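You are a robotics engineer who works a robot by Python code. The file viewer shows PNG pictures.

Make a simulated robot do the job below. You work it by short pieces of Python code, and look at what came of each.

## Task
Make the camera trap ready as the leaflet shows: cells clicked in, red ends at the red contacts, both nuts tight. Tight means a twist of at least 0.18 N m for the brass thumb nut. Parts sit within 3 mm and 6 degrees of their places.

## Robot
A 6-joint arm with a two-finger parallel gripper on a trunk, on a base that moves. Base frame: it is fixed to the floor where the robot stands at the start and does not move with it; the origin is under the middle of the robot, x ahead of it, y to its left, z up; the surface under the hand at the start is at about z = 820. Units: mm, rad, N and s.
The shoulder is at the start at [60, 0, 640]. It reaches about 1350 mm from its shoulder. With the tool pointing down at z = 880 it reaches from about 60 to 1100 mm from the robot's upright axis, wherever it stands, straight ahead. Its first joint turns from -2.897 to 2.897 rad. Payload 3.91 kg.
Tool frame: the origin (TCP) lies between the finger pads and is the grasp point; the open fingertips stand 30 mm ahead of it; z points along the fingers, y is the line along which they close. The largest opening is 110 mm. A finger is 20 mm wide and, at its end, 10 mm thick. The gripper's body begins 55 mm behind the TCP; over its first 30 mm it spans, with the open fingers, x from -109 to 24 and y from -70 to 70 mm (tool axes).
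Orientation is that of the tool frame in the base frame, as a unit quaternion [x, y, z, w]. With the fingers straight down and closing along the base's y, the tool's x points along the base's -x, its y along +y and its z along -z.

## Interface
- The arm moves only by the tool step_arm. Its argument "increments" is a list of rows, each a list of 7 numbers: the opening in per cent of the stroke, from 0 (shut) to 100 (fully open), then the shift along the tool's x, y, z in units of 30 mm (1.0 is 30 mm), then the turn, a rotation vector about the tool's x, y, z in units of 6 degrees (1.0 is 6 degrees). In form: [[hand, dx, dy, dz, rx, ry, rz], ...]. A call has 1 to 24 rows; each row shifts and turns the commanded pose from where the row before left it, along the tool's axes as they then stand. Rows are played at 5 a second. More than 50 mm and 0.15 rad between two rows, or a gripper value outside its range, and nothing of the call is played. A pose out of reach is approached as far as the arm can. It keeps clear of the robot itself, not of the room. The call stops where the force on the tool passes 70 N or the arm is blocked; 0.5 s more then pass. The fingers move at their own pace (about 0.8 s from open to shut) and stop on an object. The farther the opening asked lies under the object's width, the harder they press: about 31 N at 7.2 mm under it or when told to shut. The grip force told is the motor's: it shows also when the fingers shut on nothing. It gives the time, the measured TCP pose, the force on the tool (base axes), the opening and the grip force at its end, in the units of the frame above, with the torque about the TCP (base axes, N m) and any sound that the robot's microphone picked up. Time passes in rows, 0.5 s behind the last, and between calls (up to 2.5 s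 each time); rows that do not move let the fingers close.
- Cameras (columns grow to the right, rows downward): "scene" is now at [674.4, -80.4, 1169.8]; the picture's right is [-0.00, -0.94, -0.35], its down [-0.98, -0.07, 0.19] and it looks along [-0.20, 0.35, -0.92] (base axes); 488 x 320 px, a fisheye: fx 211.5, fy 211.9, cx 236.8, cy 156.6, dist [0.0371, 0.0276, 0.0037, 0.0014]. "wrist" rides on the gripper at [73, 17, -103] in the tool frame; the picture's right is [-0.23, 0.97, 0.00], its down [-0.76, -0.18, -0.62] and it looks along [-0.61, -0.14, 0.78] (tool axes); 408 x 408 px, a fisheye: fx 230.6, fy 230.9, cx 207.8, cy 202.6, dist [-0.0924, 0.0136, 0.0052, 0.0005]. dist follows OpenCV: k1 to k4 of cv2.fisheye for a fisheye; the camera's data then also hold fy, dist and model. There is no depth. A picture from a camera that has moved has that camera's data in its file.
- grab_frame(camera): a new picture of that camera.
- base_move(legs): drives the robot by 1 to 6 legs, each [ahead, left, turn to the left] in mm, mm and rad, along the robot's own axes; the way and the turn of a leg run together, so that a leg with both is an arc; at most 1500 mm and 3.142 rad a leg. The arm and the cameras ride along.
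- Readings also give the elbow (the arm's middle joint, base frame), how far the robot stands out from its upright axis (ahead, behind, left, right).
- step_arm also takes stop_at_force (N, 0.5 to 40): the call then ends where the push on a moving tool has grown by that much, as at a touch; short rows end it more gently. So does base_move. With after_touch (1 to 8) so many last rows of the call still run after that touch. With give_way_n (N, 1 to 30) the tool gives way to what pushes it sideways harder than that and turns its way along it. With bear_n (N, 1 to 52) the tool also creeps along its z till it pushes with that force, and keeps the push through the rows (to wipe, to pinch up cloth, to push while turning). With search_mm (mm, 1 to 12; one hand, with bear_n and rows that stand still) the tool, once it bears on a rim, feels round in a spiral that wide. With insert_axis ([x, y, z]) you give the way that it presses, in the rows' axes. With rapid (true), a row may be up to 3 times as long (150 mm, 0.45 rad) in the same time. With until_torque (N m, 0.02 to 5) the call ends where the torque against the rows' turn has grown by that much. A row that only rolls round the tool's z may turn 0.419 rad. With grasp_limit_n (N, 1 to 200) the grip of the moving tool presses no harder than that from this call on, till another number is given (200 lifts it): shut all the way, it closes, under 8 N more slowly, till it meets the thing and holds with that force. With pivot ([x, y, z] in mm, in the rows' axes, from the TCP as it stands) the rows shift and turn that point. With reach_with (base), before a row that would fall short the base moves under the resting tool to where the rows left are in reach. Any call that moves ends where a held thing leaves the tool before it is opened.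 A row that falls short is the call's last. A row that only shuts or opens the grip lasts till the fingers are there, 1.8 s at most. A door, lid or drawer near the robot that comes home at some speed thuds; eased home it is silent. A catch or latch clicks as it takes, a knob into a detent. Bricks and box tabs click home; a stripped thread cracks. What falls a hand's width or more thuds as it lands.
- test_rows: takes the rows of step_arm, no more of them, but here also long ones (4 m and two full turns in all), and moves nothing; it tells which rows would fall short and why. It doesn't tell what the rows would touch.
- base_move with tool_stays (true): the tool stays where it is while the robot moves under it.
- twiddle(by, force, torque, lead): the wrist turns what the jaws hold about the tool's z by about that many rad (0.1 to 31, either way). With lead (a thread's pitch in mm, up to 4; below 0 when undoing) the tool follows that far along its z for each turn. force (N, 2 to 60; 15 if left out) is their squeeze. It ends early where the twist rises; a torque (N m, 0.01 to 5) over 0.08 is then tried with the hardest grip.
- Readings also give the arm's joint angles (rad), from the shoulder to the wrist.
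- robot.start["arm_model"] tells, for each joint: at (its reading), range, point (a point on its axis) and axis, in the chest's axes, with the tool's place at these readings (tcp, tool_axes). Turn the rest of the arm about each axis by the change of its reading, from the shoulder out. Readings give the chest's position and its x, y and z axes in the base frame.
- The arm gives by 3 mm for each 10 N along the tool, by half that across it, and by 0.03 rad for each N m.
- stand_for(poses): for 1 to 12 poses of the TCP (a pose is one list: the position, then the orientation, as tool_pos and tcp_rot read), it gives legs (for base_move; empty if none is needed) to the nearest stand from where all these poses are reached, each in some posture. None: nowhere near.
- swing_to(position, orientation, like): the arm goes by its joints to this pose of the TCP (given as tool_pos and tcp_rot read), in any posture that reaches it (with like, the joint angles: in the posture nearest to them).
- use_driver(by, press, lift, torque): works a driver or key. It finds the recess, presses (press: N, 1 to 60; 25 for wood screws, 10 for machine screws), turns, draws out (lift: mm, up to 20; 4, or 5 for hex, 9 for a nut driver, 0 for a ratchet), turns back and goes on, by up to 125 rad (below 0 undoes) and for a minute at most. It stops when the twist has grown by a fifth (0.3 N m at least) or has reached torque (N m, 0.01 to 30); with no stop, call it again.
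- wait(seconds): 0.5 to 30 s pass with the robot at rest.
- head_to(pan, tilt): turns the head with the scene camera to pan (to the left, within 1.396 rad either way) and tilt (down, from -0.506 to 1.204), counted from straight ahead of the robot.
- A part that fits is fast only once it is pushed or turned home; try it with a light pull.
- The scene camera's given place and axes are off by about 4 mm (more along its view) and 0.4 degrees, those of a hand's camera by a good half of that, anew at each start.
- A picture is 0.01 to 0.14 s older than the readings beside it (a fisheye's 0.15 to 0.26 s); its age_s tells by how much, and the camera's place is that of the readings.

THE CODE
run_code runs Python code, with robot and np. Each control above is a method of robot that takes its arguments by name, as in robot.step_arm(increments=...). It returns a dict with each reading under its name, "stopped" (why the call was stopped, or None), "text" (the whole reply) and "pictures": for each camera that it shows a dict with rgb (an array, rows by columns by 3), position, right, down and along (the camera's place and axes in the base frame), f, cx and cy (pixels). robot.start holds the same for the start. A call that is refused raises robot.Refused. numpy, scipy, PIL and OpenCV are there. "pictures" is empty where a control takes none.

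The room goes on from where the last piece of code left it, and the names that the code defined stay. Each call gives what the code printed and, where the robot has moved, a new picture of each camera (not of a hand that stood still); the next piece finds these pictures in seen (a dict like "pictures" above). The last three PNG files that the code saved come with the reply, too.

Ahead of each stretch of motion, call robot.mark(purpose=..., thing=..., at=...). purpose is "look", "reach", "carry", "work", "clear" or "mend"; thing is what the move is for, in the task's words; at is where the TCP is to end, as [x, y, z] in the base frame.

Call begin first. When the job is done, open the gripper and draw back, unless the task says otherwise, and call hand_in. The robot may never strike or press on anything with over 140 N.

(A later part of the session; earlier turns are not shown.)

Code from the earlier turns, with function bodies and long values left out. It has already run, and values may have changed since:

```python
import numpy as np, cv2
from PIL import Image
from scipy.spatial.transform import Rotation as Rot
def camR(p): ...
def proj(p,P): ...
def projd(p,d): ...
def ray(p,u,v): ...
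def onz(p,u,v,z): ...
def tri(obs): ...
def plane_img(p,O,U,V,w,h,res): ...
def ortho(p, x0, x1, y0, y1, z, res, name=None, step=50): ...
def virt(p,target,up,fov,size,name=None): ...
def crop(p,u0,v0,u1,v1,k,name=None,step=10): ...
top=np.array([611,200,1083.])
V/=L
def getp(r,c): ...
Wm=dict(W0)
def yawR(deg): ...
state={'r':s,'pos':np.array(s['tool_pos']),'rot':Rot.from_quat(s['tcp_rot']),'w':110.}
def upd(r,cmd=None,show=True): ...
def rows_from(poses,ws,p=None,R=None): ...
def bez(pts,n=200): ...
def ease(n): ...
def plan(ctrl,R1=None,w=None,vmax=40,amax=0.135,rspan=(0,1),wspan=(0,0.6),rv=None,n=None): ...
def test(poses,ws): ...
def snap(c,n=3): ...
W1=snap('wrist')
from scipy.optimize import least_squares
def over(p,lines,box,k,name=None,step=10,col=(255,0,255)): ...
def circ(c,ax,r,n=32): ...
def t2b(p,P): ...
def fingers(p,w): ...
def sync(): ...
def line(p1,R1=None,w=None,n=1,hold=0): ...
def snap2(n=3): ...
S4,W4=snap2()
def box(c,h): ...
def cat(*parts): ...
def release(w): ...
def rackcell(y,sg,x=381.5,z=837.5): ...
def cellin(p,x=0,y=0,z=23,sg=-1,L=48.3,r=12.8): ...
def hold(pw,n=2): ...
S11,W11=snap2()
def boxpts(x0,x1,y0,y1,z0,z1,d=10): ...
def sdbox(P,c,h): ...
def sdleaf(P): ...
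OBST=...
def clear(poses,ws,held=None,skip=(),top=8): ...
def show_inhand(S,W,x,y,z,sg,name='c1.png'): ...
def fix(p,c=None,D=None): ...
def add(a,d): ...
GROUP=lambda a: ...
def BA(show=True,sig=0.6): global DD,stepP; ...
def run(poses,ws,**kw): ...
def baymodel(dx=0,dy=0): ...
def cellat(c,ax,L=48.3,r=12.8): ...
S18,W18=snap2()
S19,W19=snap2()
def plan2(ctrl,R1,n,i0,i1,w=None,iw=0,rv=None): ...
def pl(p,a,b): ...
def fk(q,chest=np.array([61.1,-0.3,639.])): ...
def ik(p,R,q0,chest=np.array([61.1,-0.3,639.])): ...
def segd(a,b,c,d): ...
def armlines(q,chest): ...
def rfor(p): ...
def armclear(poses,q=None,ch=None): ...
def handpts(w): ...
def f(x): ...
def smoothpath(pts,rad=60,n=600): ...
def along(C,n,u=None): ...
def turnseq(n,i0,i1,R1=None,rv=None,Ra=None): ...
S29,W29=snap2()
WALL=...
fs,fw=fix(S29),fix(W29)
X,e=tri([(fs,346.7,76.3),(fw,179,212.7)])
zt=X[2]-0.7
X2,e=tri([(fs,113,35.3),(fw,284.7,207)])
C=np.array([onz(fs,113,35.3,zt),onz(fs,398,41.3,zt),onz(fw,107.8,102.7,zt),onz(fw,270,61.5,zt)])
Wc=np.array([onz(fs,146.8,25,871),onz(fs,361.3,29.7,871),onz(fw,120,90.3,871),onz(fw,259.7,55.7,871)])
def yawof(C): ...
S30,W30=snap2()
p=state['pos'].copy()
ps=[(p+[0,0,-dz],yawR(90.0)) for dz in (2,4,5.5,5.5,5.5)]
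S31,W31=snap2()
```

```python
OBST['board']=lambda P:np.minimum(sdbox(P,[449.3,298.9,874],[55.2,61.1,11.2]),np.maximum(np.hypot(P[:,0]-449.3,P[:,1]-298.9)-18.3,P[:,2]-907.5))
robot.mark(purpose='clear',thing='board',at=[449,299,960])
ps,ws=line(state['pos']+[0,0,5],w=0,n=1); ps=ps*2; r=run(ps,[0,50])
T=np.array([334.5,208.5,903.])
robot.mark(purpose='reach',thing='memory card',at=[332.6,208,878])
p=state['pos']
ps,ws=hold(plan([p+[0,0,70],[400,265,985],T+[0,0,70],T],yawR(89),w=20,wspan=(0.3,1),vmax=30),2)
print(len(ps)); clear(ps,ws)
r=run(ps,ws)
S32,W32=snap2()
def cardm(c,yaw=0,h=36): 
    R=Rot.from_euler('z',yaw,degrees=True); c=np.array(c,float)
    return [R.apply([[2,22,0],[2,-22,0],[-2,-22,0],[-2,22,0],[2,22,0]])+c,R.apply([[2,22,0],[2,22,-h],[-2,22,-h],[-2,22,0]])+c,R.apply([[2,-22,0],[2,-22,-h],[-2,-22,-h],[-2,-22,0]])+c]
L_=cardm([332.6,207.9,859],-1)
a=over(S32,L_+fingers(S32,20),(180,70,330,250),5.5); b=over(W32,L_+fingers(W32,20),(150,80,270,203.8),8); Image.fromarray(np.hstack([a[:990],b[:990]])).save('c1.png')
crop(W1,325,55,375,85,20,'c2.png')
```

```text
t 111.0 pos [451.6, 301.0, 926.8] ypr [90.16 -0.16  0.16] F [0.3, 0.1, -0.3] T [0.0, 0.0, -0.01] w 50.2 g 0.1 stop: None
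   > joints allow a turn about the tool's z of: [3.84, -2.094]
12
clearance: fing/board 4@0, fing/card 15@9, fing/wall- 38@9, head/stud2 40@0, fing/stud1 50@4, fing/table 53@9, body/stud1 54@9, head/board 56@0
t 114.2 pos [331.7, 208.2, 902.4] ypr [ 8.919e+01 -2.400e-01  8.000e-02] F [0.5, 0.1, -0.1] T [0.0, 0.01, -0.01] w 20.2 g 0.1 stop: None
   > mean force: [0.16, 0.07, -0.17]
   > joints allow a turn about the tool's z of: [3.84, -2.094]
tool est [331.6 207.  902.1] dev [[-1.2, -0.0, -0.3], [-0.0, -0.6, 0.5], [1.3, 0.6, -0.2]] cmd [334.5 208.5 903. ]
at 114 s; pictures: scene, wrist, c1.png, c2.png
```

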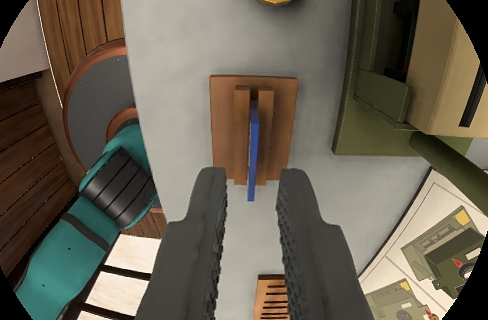

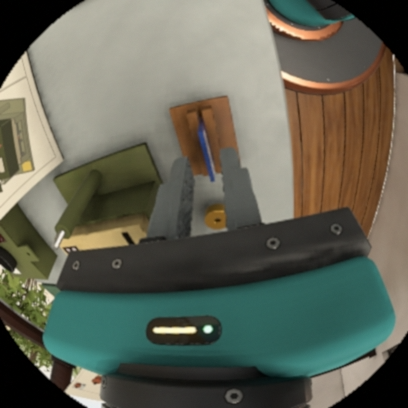

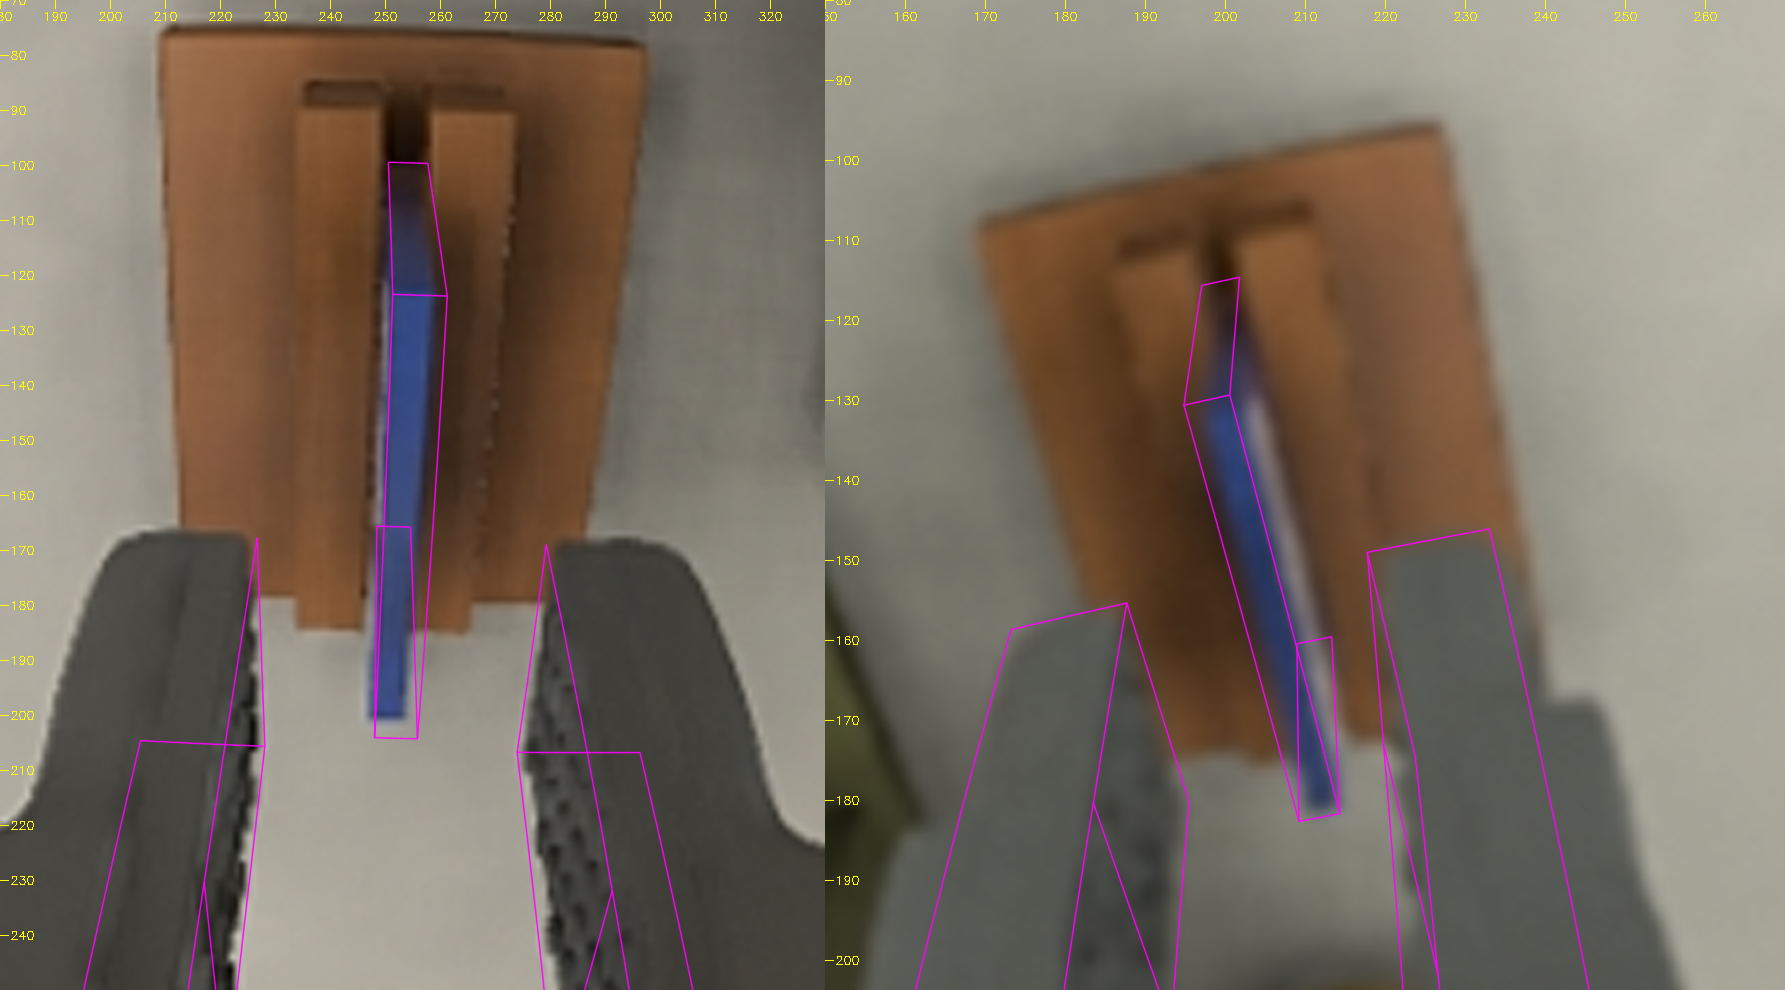

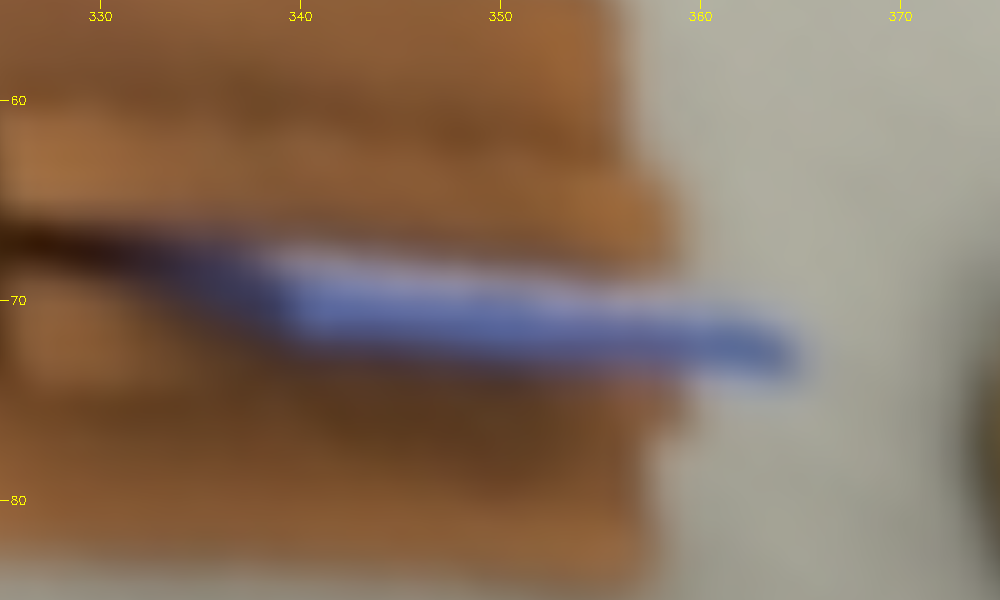

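```python
fs,fw=fix(S32),fix(W32)
for n,a,b in (('top +y',(255,123),(212,181)),('top -y',(250.3,200.7),(200,130.5))):
    X,e=tri([(fs,*a),(fw,*b)]); print(n,X.round(1),e)
ims=[]
for p,xx in ((S19,334.2),(S18,334.2),(W19,334.2)):
    ims.append(plane_img(fix(p),[xx,180,864],[0.015,1,0],[0,0,-1],56,44,8))
ims2=[]
for p,xx in ((W32,330.3),(W1,330.3),(S32,330.3)):
    ims2.append(plane_img(fix(p),[xx,180,864],[0.015,1,0],[0,0,-1],56,44,8))
Image.fromarray(np.vstack([np.hstack(ims),np.hstack(ims2)])).save('c1.png')
Wf=snap('wrist',8); a=crop(Wf,190,110,222,186,14,None,5); b=crop(snap('scene',8),236,100,268,205,10.13,None,5)
Image.fromarray(np.hstack([a[:1060],b[:1060]])).save('c2.png')
im=plane_img(Wm,top+np.array([0,-330,0])+V*25,[0,-1,0],V,120,140,8); Image.fromarray(im).save('c3.png')
```

```text
top +y [332.6 229.7 857.9] [array([0.2, 0. ]), array([ 0.1, -0. ])]
top -y [331.2 187.2 857.7] [array([-0.4, -0.1]), array([-0.3,  0.1])]
at 114 s; pictures: c1.png, c2.png, c3.png
```

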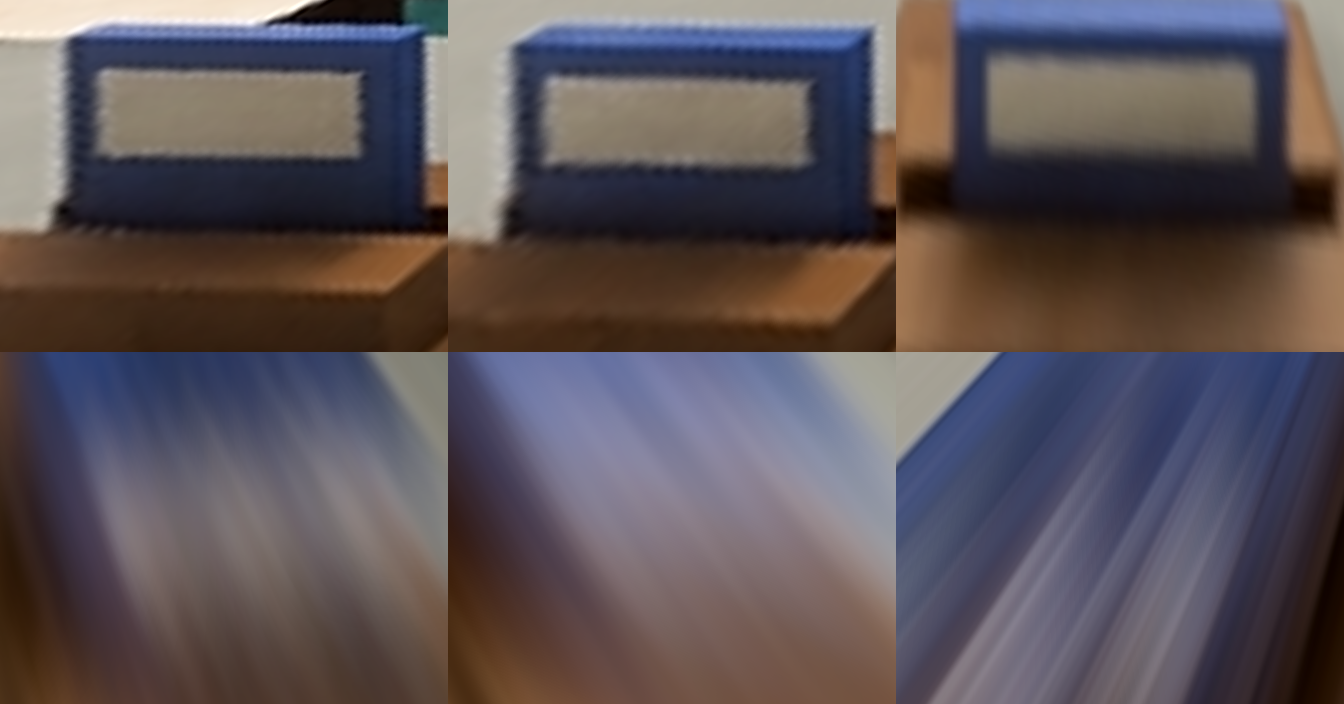

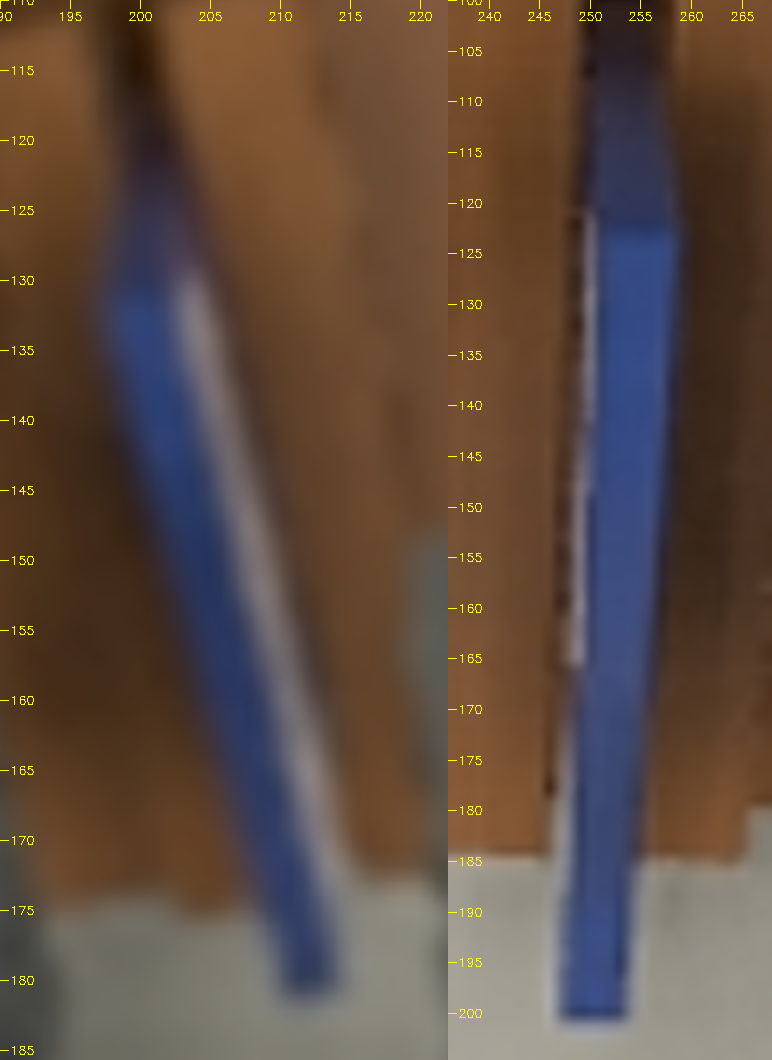

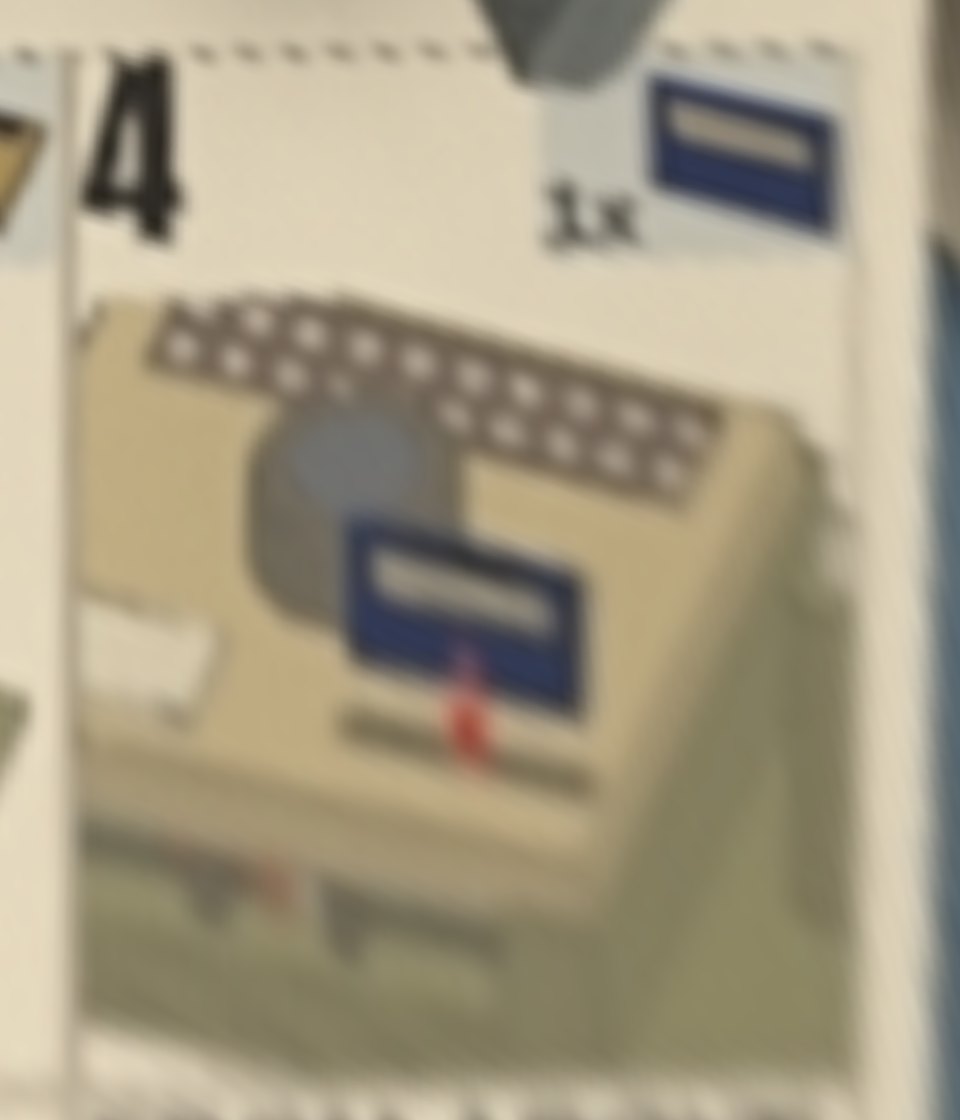

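```python
T=np.array([334.7,209.5,877.])
ps,ws=hold(plan([T+[0,0,12],T],yawR(88.2),w=16,vmax=14),2)
r=run(ps,ws)
S33,W33=snap2()
def cardm(c,yaw=0,h=36,a=1.65,b=21.2): 
    R=Rot.from_euler('z',yaw,degrees=True); c=np.array(c,float)
    return [R.apply([[a,b,0],[a,-b,0],[-a,-b,0],[-a,b,0],[a,b,0]])+c,R.apply([[a,b,0],[a,b,-h],[-a,b,-h],[-a,b,0]])+c,R.apply([[a,-b,0],[a,-b,-h],[-a,-b,-h],[-a,-b,0]])+c]
L_=cardm([331.9,208.4,857.8],-1.9)
a=over(S33,L_+fingers(S33,16),(180,90,330,270),5.5); b=over(W33,L_+fingers(W33,16),(150,100,270,223.8),8); Image.fromarray(np.hstack([a[:990],b[:990]])).save('c1.png')
```

```text
t 115.5 pos [332.5, 208.1, 877.8] ypr [ 8.838e+01 -8.000e-02 -8.000e-02] F [0.3, 0.6, 0.2] T [-0.03, 0.01, 0.0] w 16.1 g 0.0 stop: None
   > mean force: [0.35, 0.21, 0.18]
   > joints allow a turn about the tool's z of: [3.84, -2.094]
tool est [332.6 208.9 876.3] dev [[0.8, 0.1, -1.5], [-0.5, -0.1, 0.9], [-0.3, -0.0, 0.6]] cmd [334.7 209.5 877. ]
at 116 s; pictures: scene, wrist, c1.png
```

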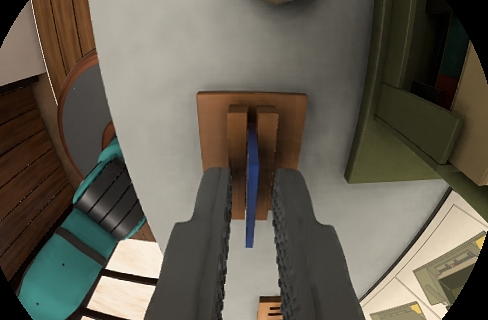

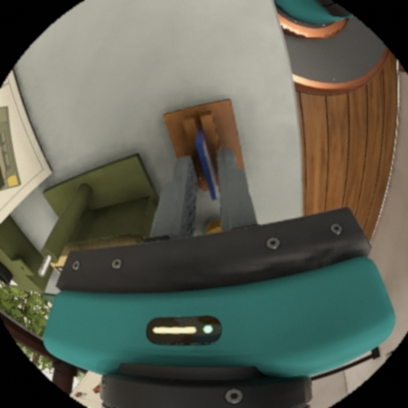

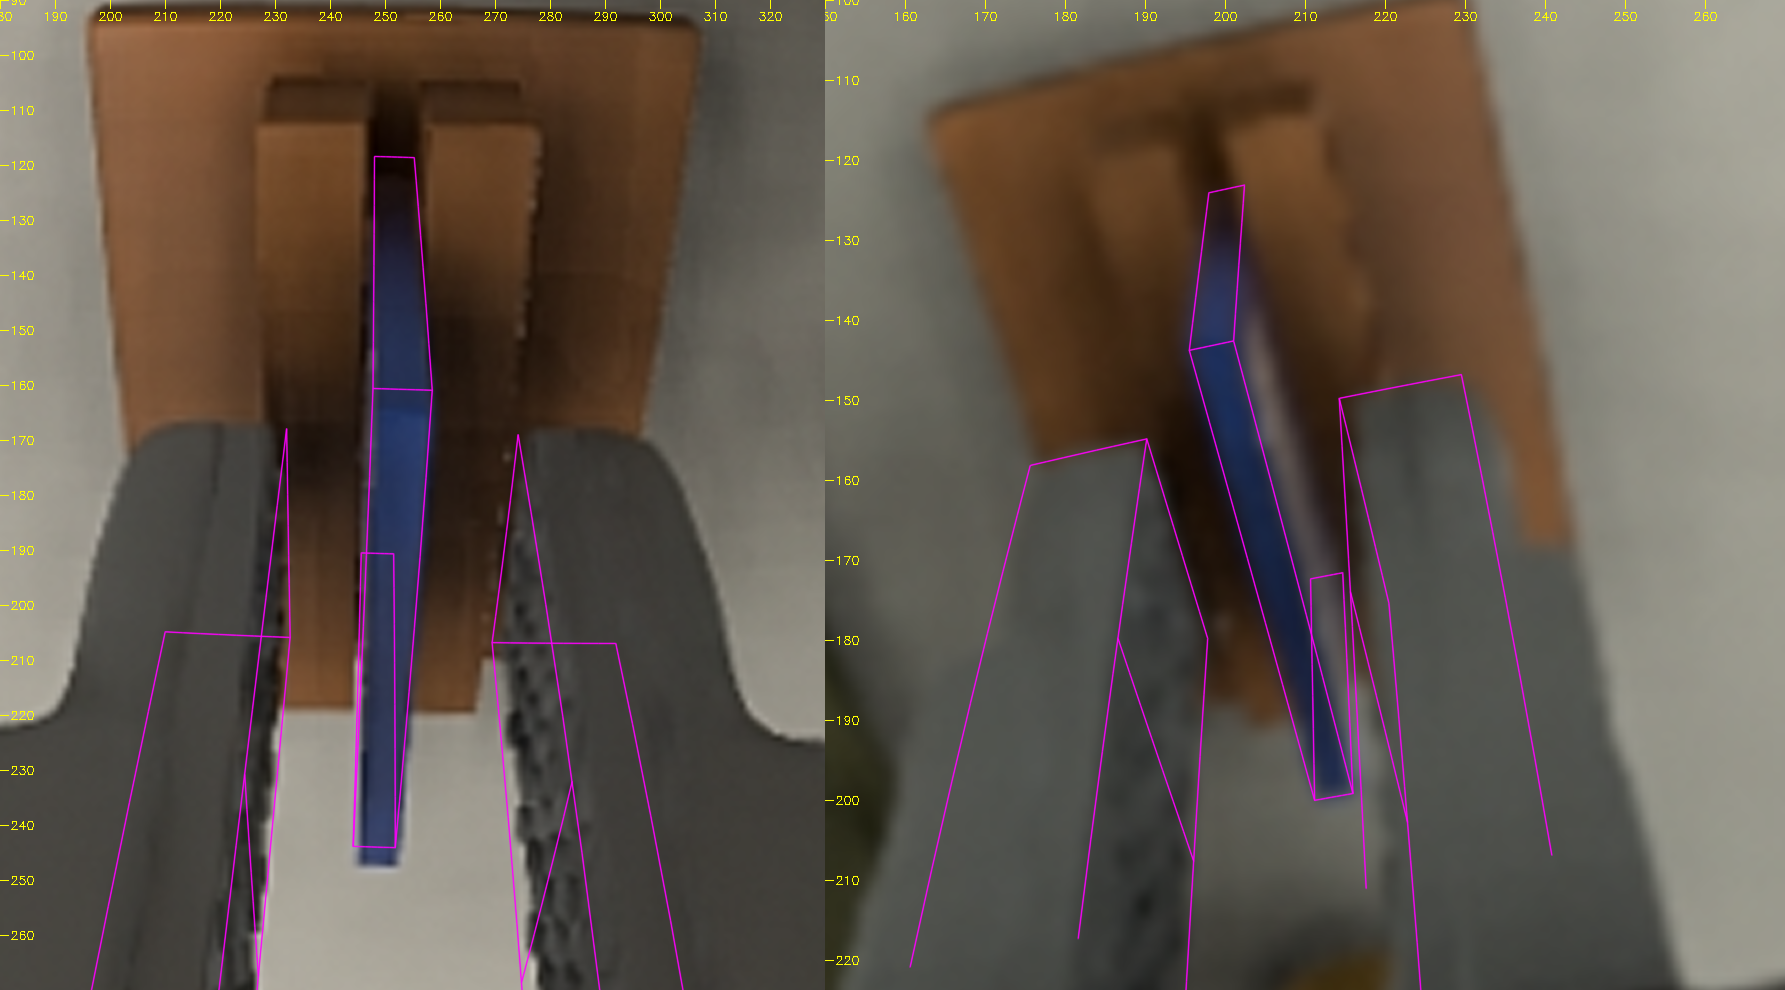

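```python
fw=fix(W31); SL=np.array([onz(fw,*uv,885.0) for uv in ((240,72),(249.7,70.7),(260.7,133.3),(252,134.7))]); print(SL.round(1),SL.mean(0).round(1))
robot.mark(purpose='reach',thing='memory card',at=[332,208.6,877])
r=release(0)
assert 0.5<r['gripper_width']<5
robot.mark(purpose='carry',thing='memory card',at=[333,209,905])
ps,ws=plan([state['pos']+[0,0,28]],vmax=12)
r=run(ps,ws)
S34,W34=snap2()
a=crop(S34,180,50,330,270,4.5); b=crop(W34,150,80,270,221.5,7); Image.fromarray(np.hstack([a[:990],b[:990]])).save('c1.png')
```

```text
[[414.7 242.6 885. ]
 [408.5 242.5 885. ]
 [408.5 287.8 885. ]
 [414.7 287.8 885. ]] [411.6 265.2 885. ]
t 116.1 pos [332.1, 208.1, 878.0] ypr [ 8.838e+01 -8.000e-02  8.000e-02] F [-0.3, 0.2, -0.4] T [0.01, 0.0, -0.01] w 2.1 g 30.6 stop: None
   > mean force: [0.23, 0.22, -0.16]
   > joints allow a turn about the tool's z of: [3.84, -2.094]
t 117.3 pos [333.3, 207.9, 904.1] ypr [ 8.838e+01 -8.000e-02  8.000e-02] F [0.3, 0.3, 0.0] T [0.01, -0.01, 0.02] w 2.1 g 30.7 stop: None
   > joints allow a turn about the tool's z of: [3.84, -2.094]
tool est [332.4 208.5 903.5] dev [[0.5, -0.9, -0.6], [-0.2, -0.1, 0.5], [-0.4, 1.0, 0.1]] cmd [334.7 209.5 905. ]
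at 117 s; pictures: scene, wrist, c1.png
```

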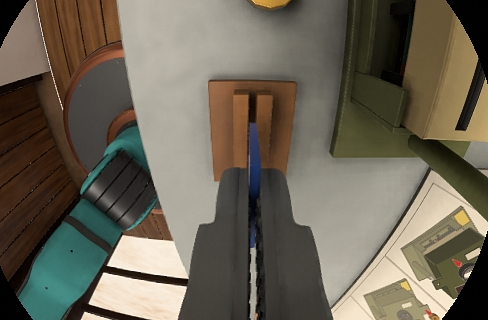

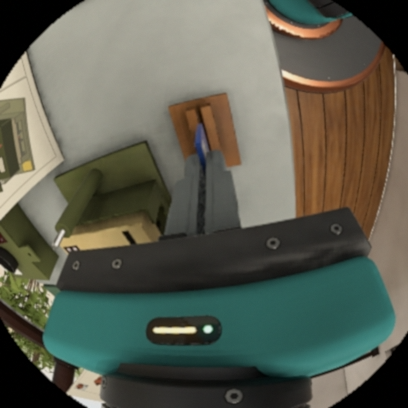

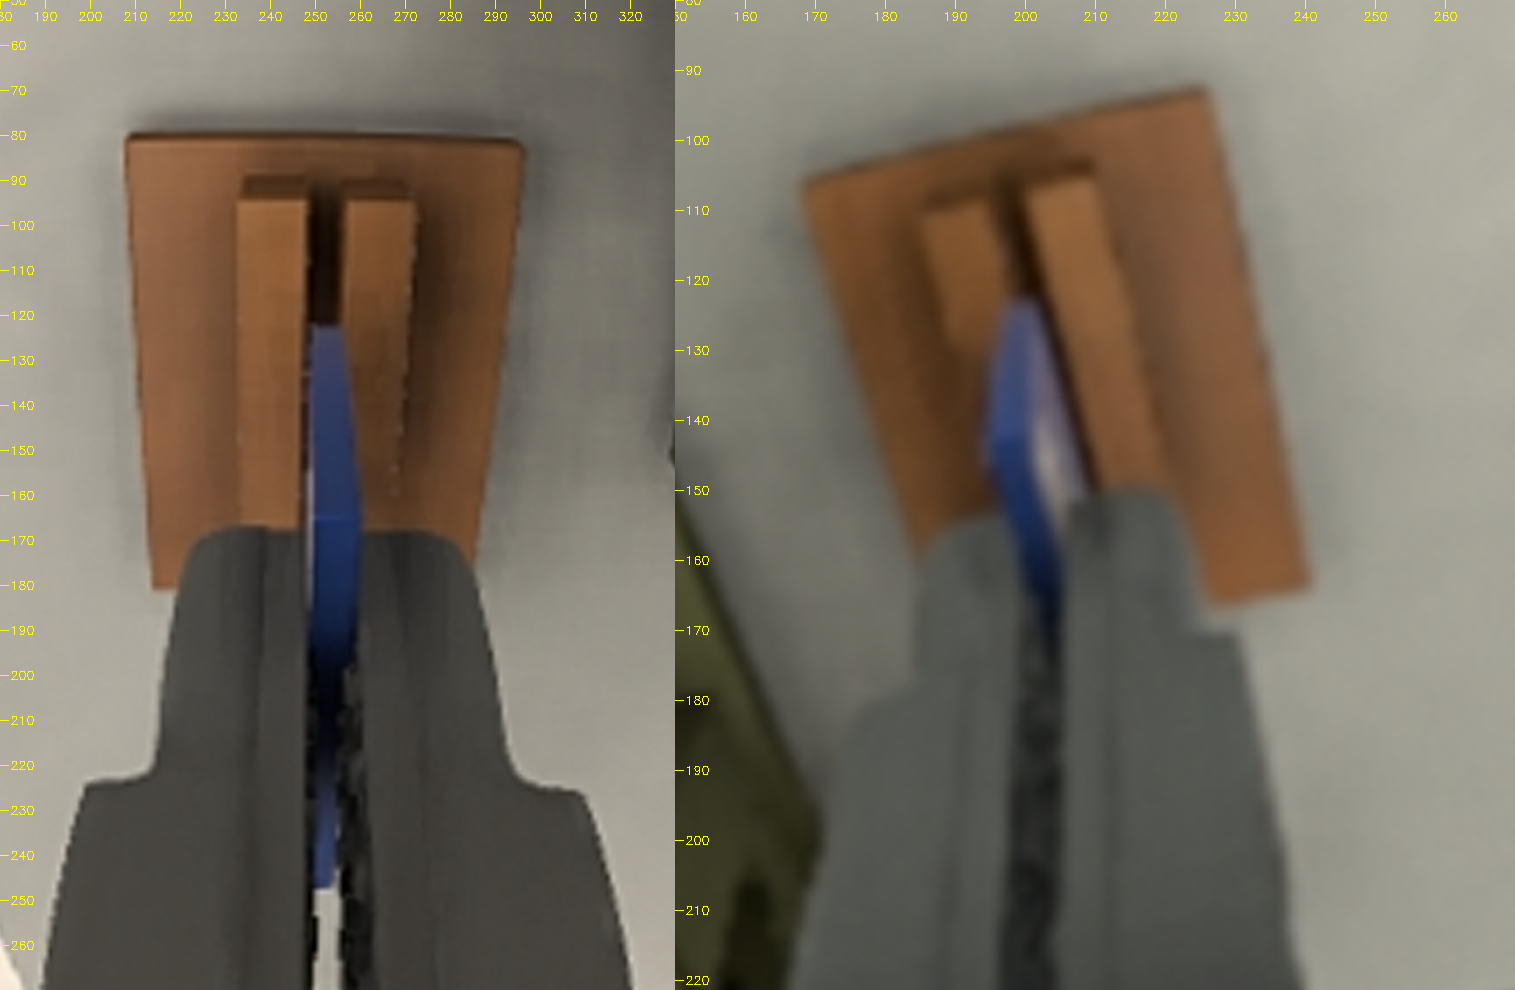

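```python
def tray(p,u,v):
    q=fix(p); Rt=Rot.from_quat(p['tq']); return Rt.inv().apply(q['position']-p['tp']),Rt.inv().apply(ray(q,u,v))
def tproj(p,P): return proj(fix(p),t2b(p,P))
def f(x): # centre x,y, top z, height, width, lean
    c=lambda sx,z:[x[0]+sx*x[4]/2,x[1]+x[5]*(z-x[2]),z]
    return np.r_[tproj(S34,c(-1,x[2]))-[254.5,165],tproj(S34,c(1,x[2]))-[251.8,247.5],tproj(W34,c(1,x[2]))-[197.5,143],tproj(S34,c(-1,x[2]+x[3]))-[252.5,122.3],tproj(W34,c(1,x[2]+x[3]))-[200,122.3]]
sol=least_squares(f,[1,0,17,36,42.5,0]); CD=sol.x; print(CD.round(2),sol.fun.round(1))
cardpts=boxpts(CD[0]-21.5,CD[0]+21.5,-1.7,1.7,CD[2],CD[2]+CD[3],6)
T=np.array([411.6+2.6,265.2+CD[0]+0.8,885+CD[2]+CD[3]+5])
robot.mark(purpose='carry',thing='memory card',at=[411.6,265.2+CD[0],T[2]])
p=state['pos']
ps,ws=hold(plan([p+[0,0,60],[375,240,985],T+[0,0,40],T],yawR(90),vmax=26),2)
print(len(ps)); clear(ps,[2]*len(ps),cardpts,skip=('card',))
r=run(ps,ws)
S35,W35=snap2()
def cardin(p): return [t2b(p,np.array(l)[:,[1,0,2]]*[1,1,-1]+[CD[0],CD[1],CD[2]]) for l in cardm([0,0,0],0,CD[3],1.6,CD[4]/2)]
SLm=[np.vstack([SL,SL[:1]])]
a=over(S35,SLm+cardin(S35),(200,70,310,200),7.6); b=over(W35,SLm+cardin(W35),(165,90,245,172.5),12); Image.fromarray(np.hstack([a[:985],b[:985]])).save('c1.png')
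```

```text
[ 1.470e+00 -2.100e-01  1.746e+01  3.529e+01  4.239e+01  1.000e-02] [ 0.8  0.4 -1.9 -0.3 -1.1 -0.4 -0.5 -0.5 -0.6  0.9]
10
clearance: held/board 5@7, fing/board 14@7, held/wall- 20@7, held/stud1 34@7, held/table 35@0, fing/stud1 40@7, fing/wall- 46@0, body/stud1 57@0
t 119.7 pos [414.0, 265.7, 942.2] ypr [89.84  0.    0.16] F [0.6, -0.2, -0.7] T [-0.02, 0.03, 0.0] w 2.1 g 31.0 stop: None
   > mean force: [-0.29, -0.08, -0.32]
   > joints allow a turn about the tool's z of: [3.84, -2.094]
tool est [413.2 266.  941.2] dev [[0.3, -0.8, -1.0], [-0.4, 0.5, 0.7], [0.1, 0.2, 0.3]] cmd [414.2 267.5 942.8]
at 120 s; pictures: scene, wrist, c1.png
```

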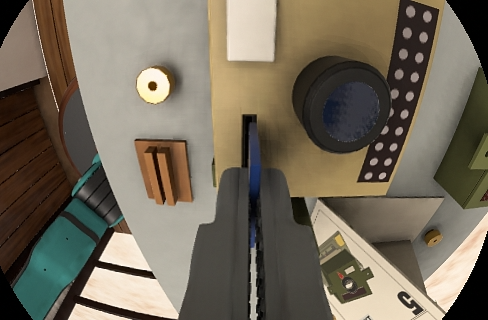

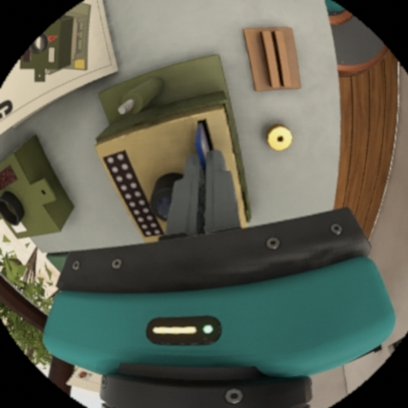

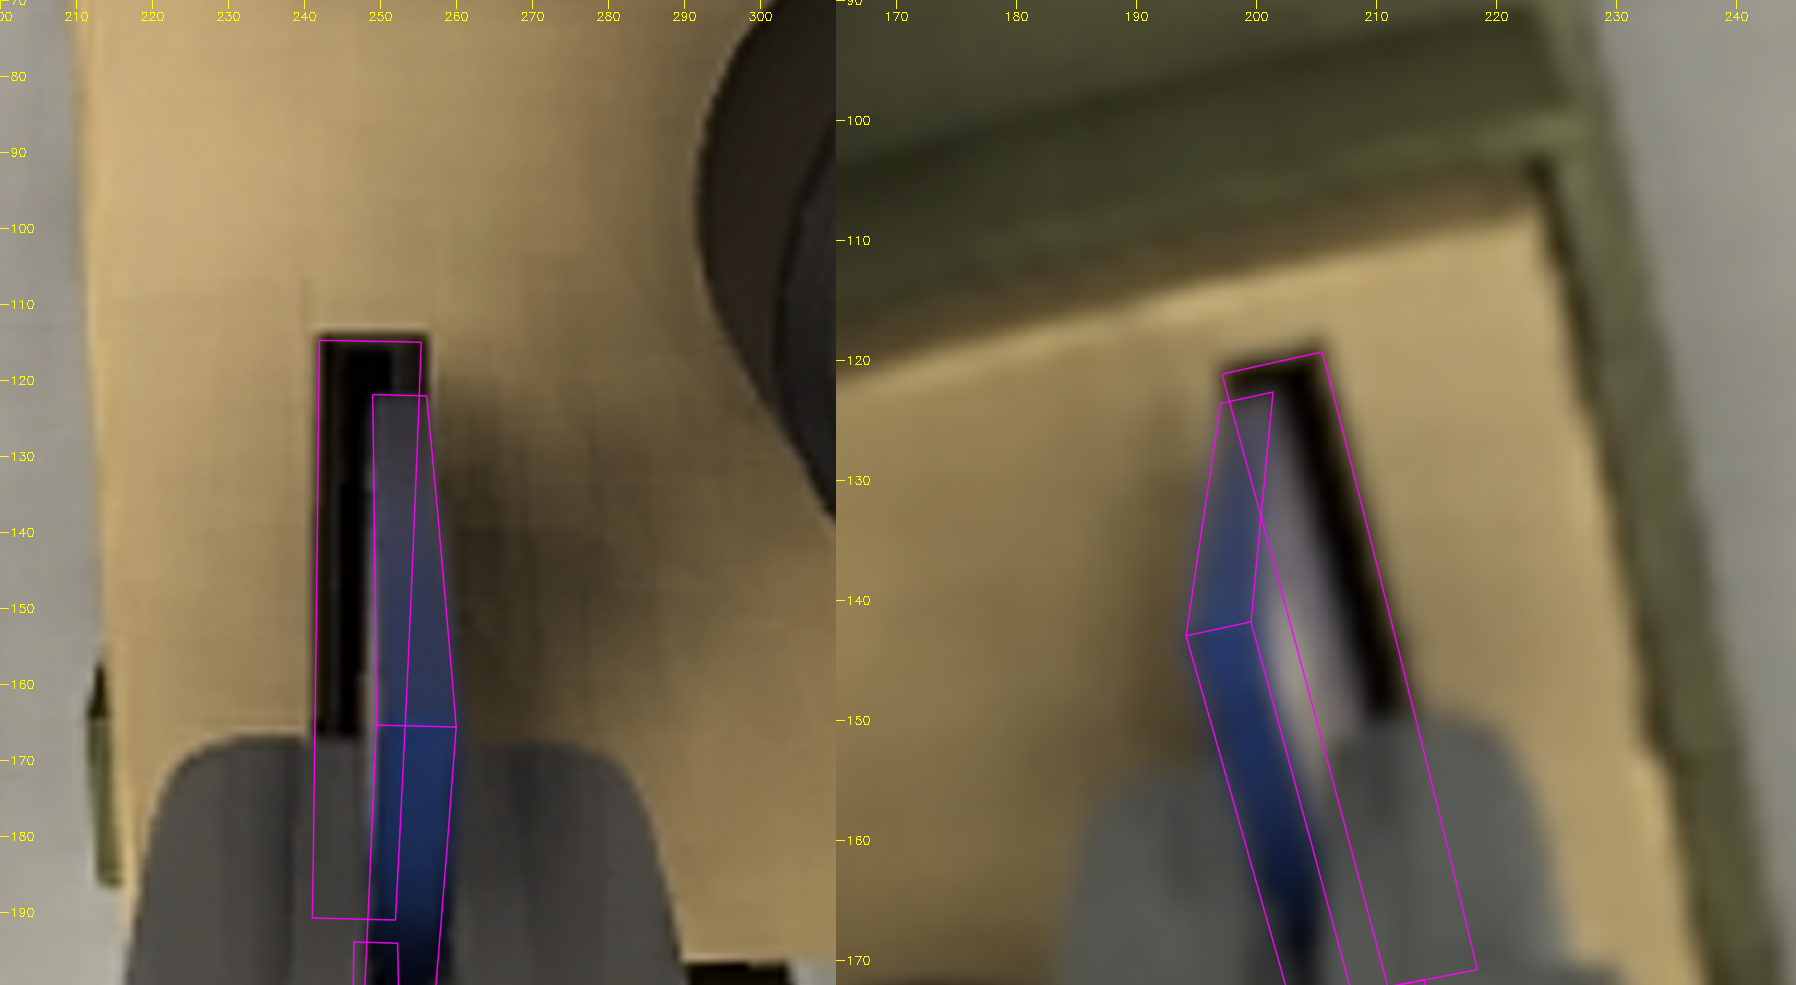

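```python
robot.mark(purpose='work',thing='memory card',at=[411.7,266.9,920])
p=state['pos']+[-1.5,0.9,0]
ps=[(p+[0,0,-dz],yawR(90.05)) for dz in (0.5,1.5,4,7,10,13,16,19,22,25,28)]
r=run(ps,[0]*len(ps),stop_at_force=6)
S36,W36=snap2()
a=over(S36,SLm+cardin(S36),(200,90,310,220),7.6); b=over(W36,SLm+cardin(W36),(165,100,245,182.5),12); Image.fromarray(np.hstack([a[:985],b[:985]])).save('c1.png')
```

```text
t 122.5 pos [410.8, 267.9, 919.6] ypr [89.84  0.    0.16] F [-0.3, -0.8, 1.0] T [0.02, 0.01, -0.02] w 2.1 g 31.3 stop: stopped in row 11: the force on the tool changed by as much as was asked; the commanded pose now lies on the row's line, as far along as the tool got
   > joints allow a turn about the tool's z of: [3.84, -2.094]
   > stopped in row 11: the force on the tool changed by as much as was asked; the commanded pose now lies on the row's line, as far along as the tool got
tool est [410.1 267.4 918.9] dev [[-0.5, -0.7, -0.7], [-0.5, 0.2, 0.2], [1.0, 0.6, 0.5]] cmd [412.7 268.4 919.6]
at 122 s; pictures: scene, wrist, c1.png
```

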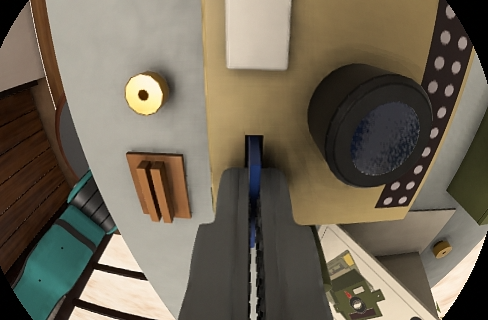

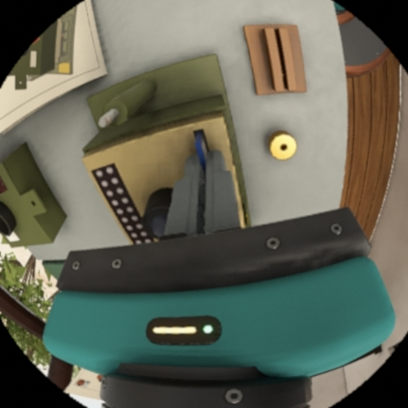

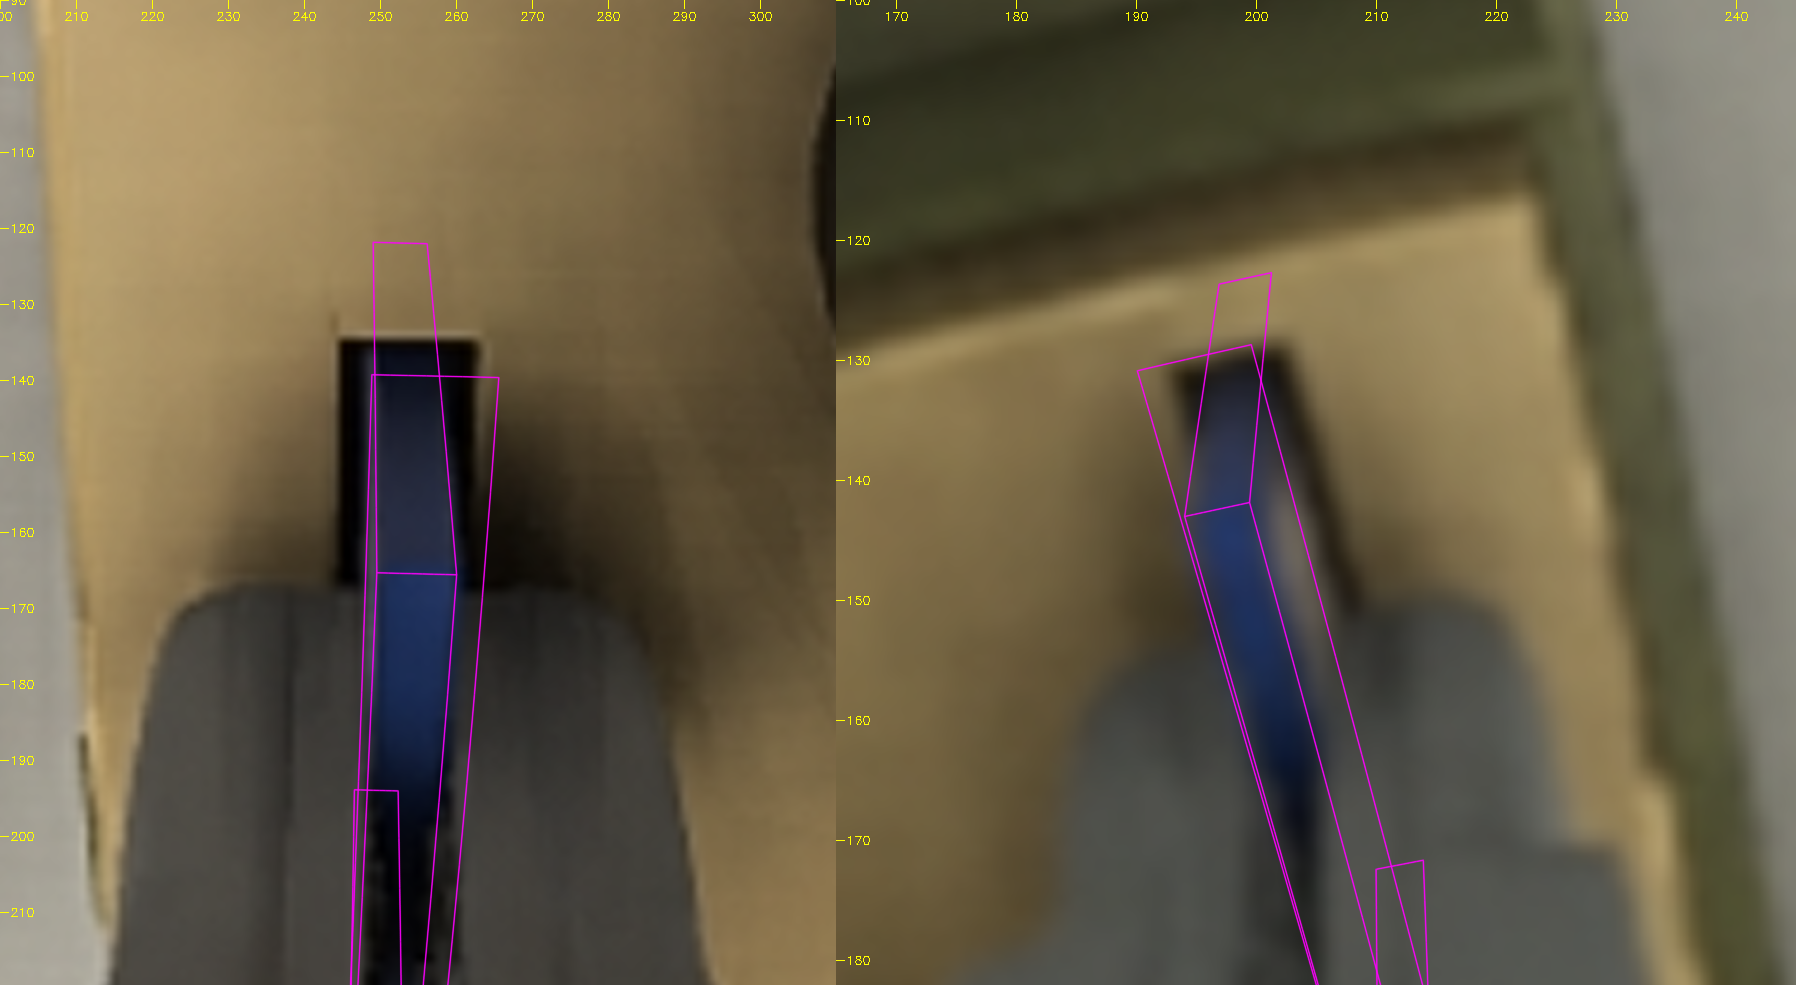

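```python
p=state['pos'].copy()
ps=[(p+[0,0,-dz],state['rot']) for dz in (2,4,5,5,5)]
r=run(ps,[0]*len(ps))
S37,W37=snap2()
crop(S29,380,70,488,240,7,'c1.png'); crop(W35,0,120,100,250,8,'c2.png')
```

```text
t 123.5 pos [411.1, 268.1, 919.4] ypr [89.84  0.    0.32] F [-1.9, -1.2, 15.8] T [-0.05, 0.11, 0.01] w 2.1 g 31.3 stop: None
   > mean force: [-2.14, -1.21, 15.09]
   > joints allow a turn about the tool's z of: [3.84, -2.094]
tool est [410.3 267.7 918.8] dev [[-0.4, -0.8, -0.6], [-0.4, 0.2, 0.3], [0.8, 0.6, 0.3]] cmd [412.7 268.4 914.6]
at 124 s; pictures: scene, wrist, c1.png, c2.png
```

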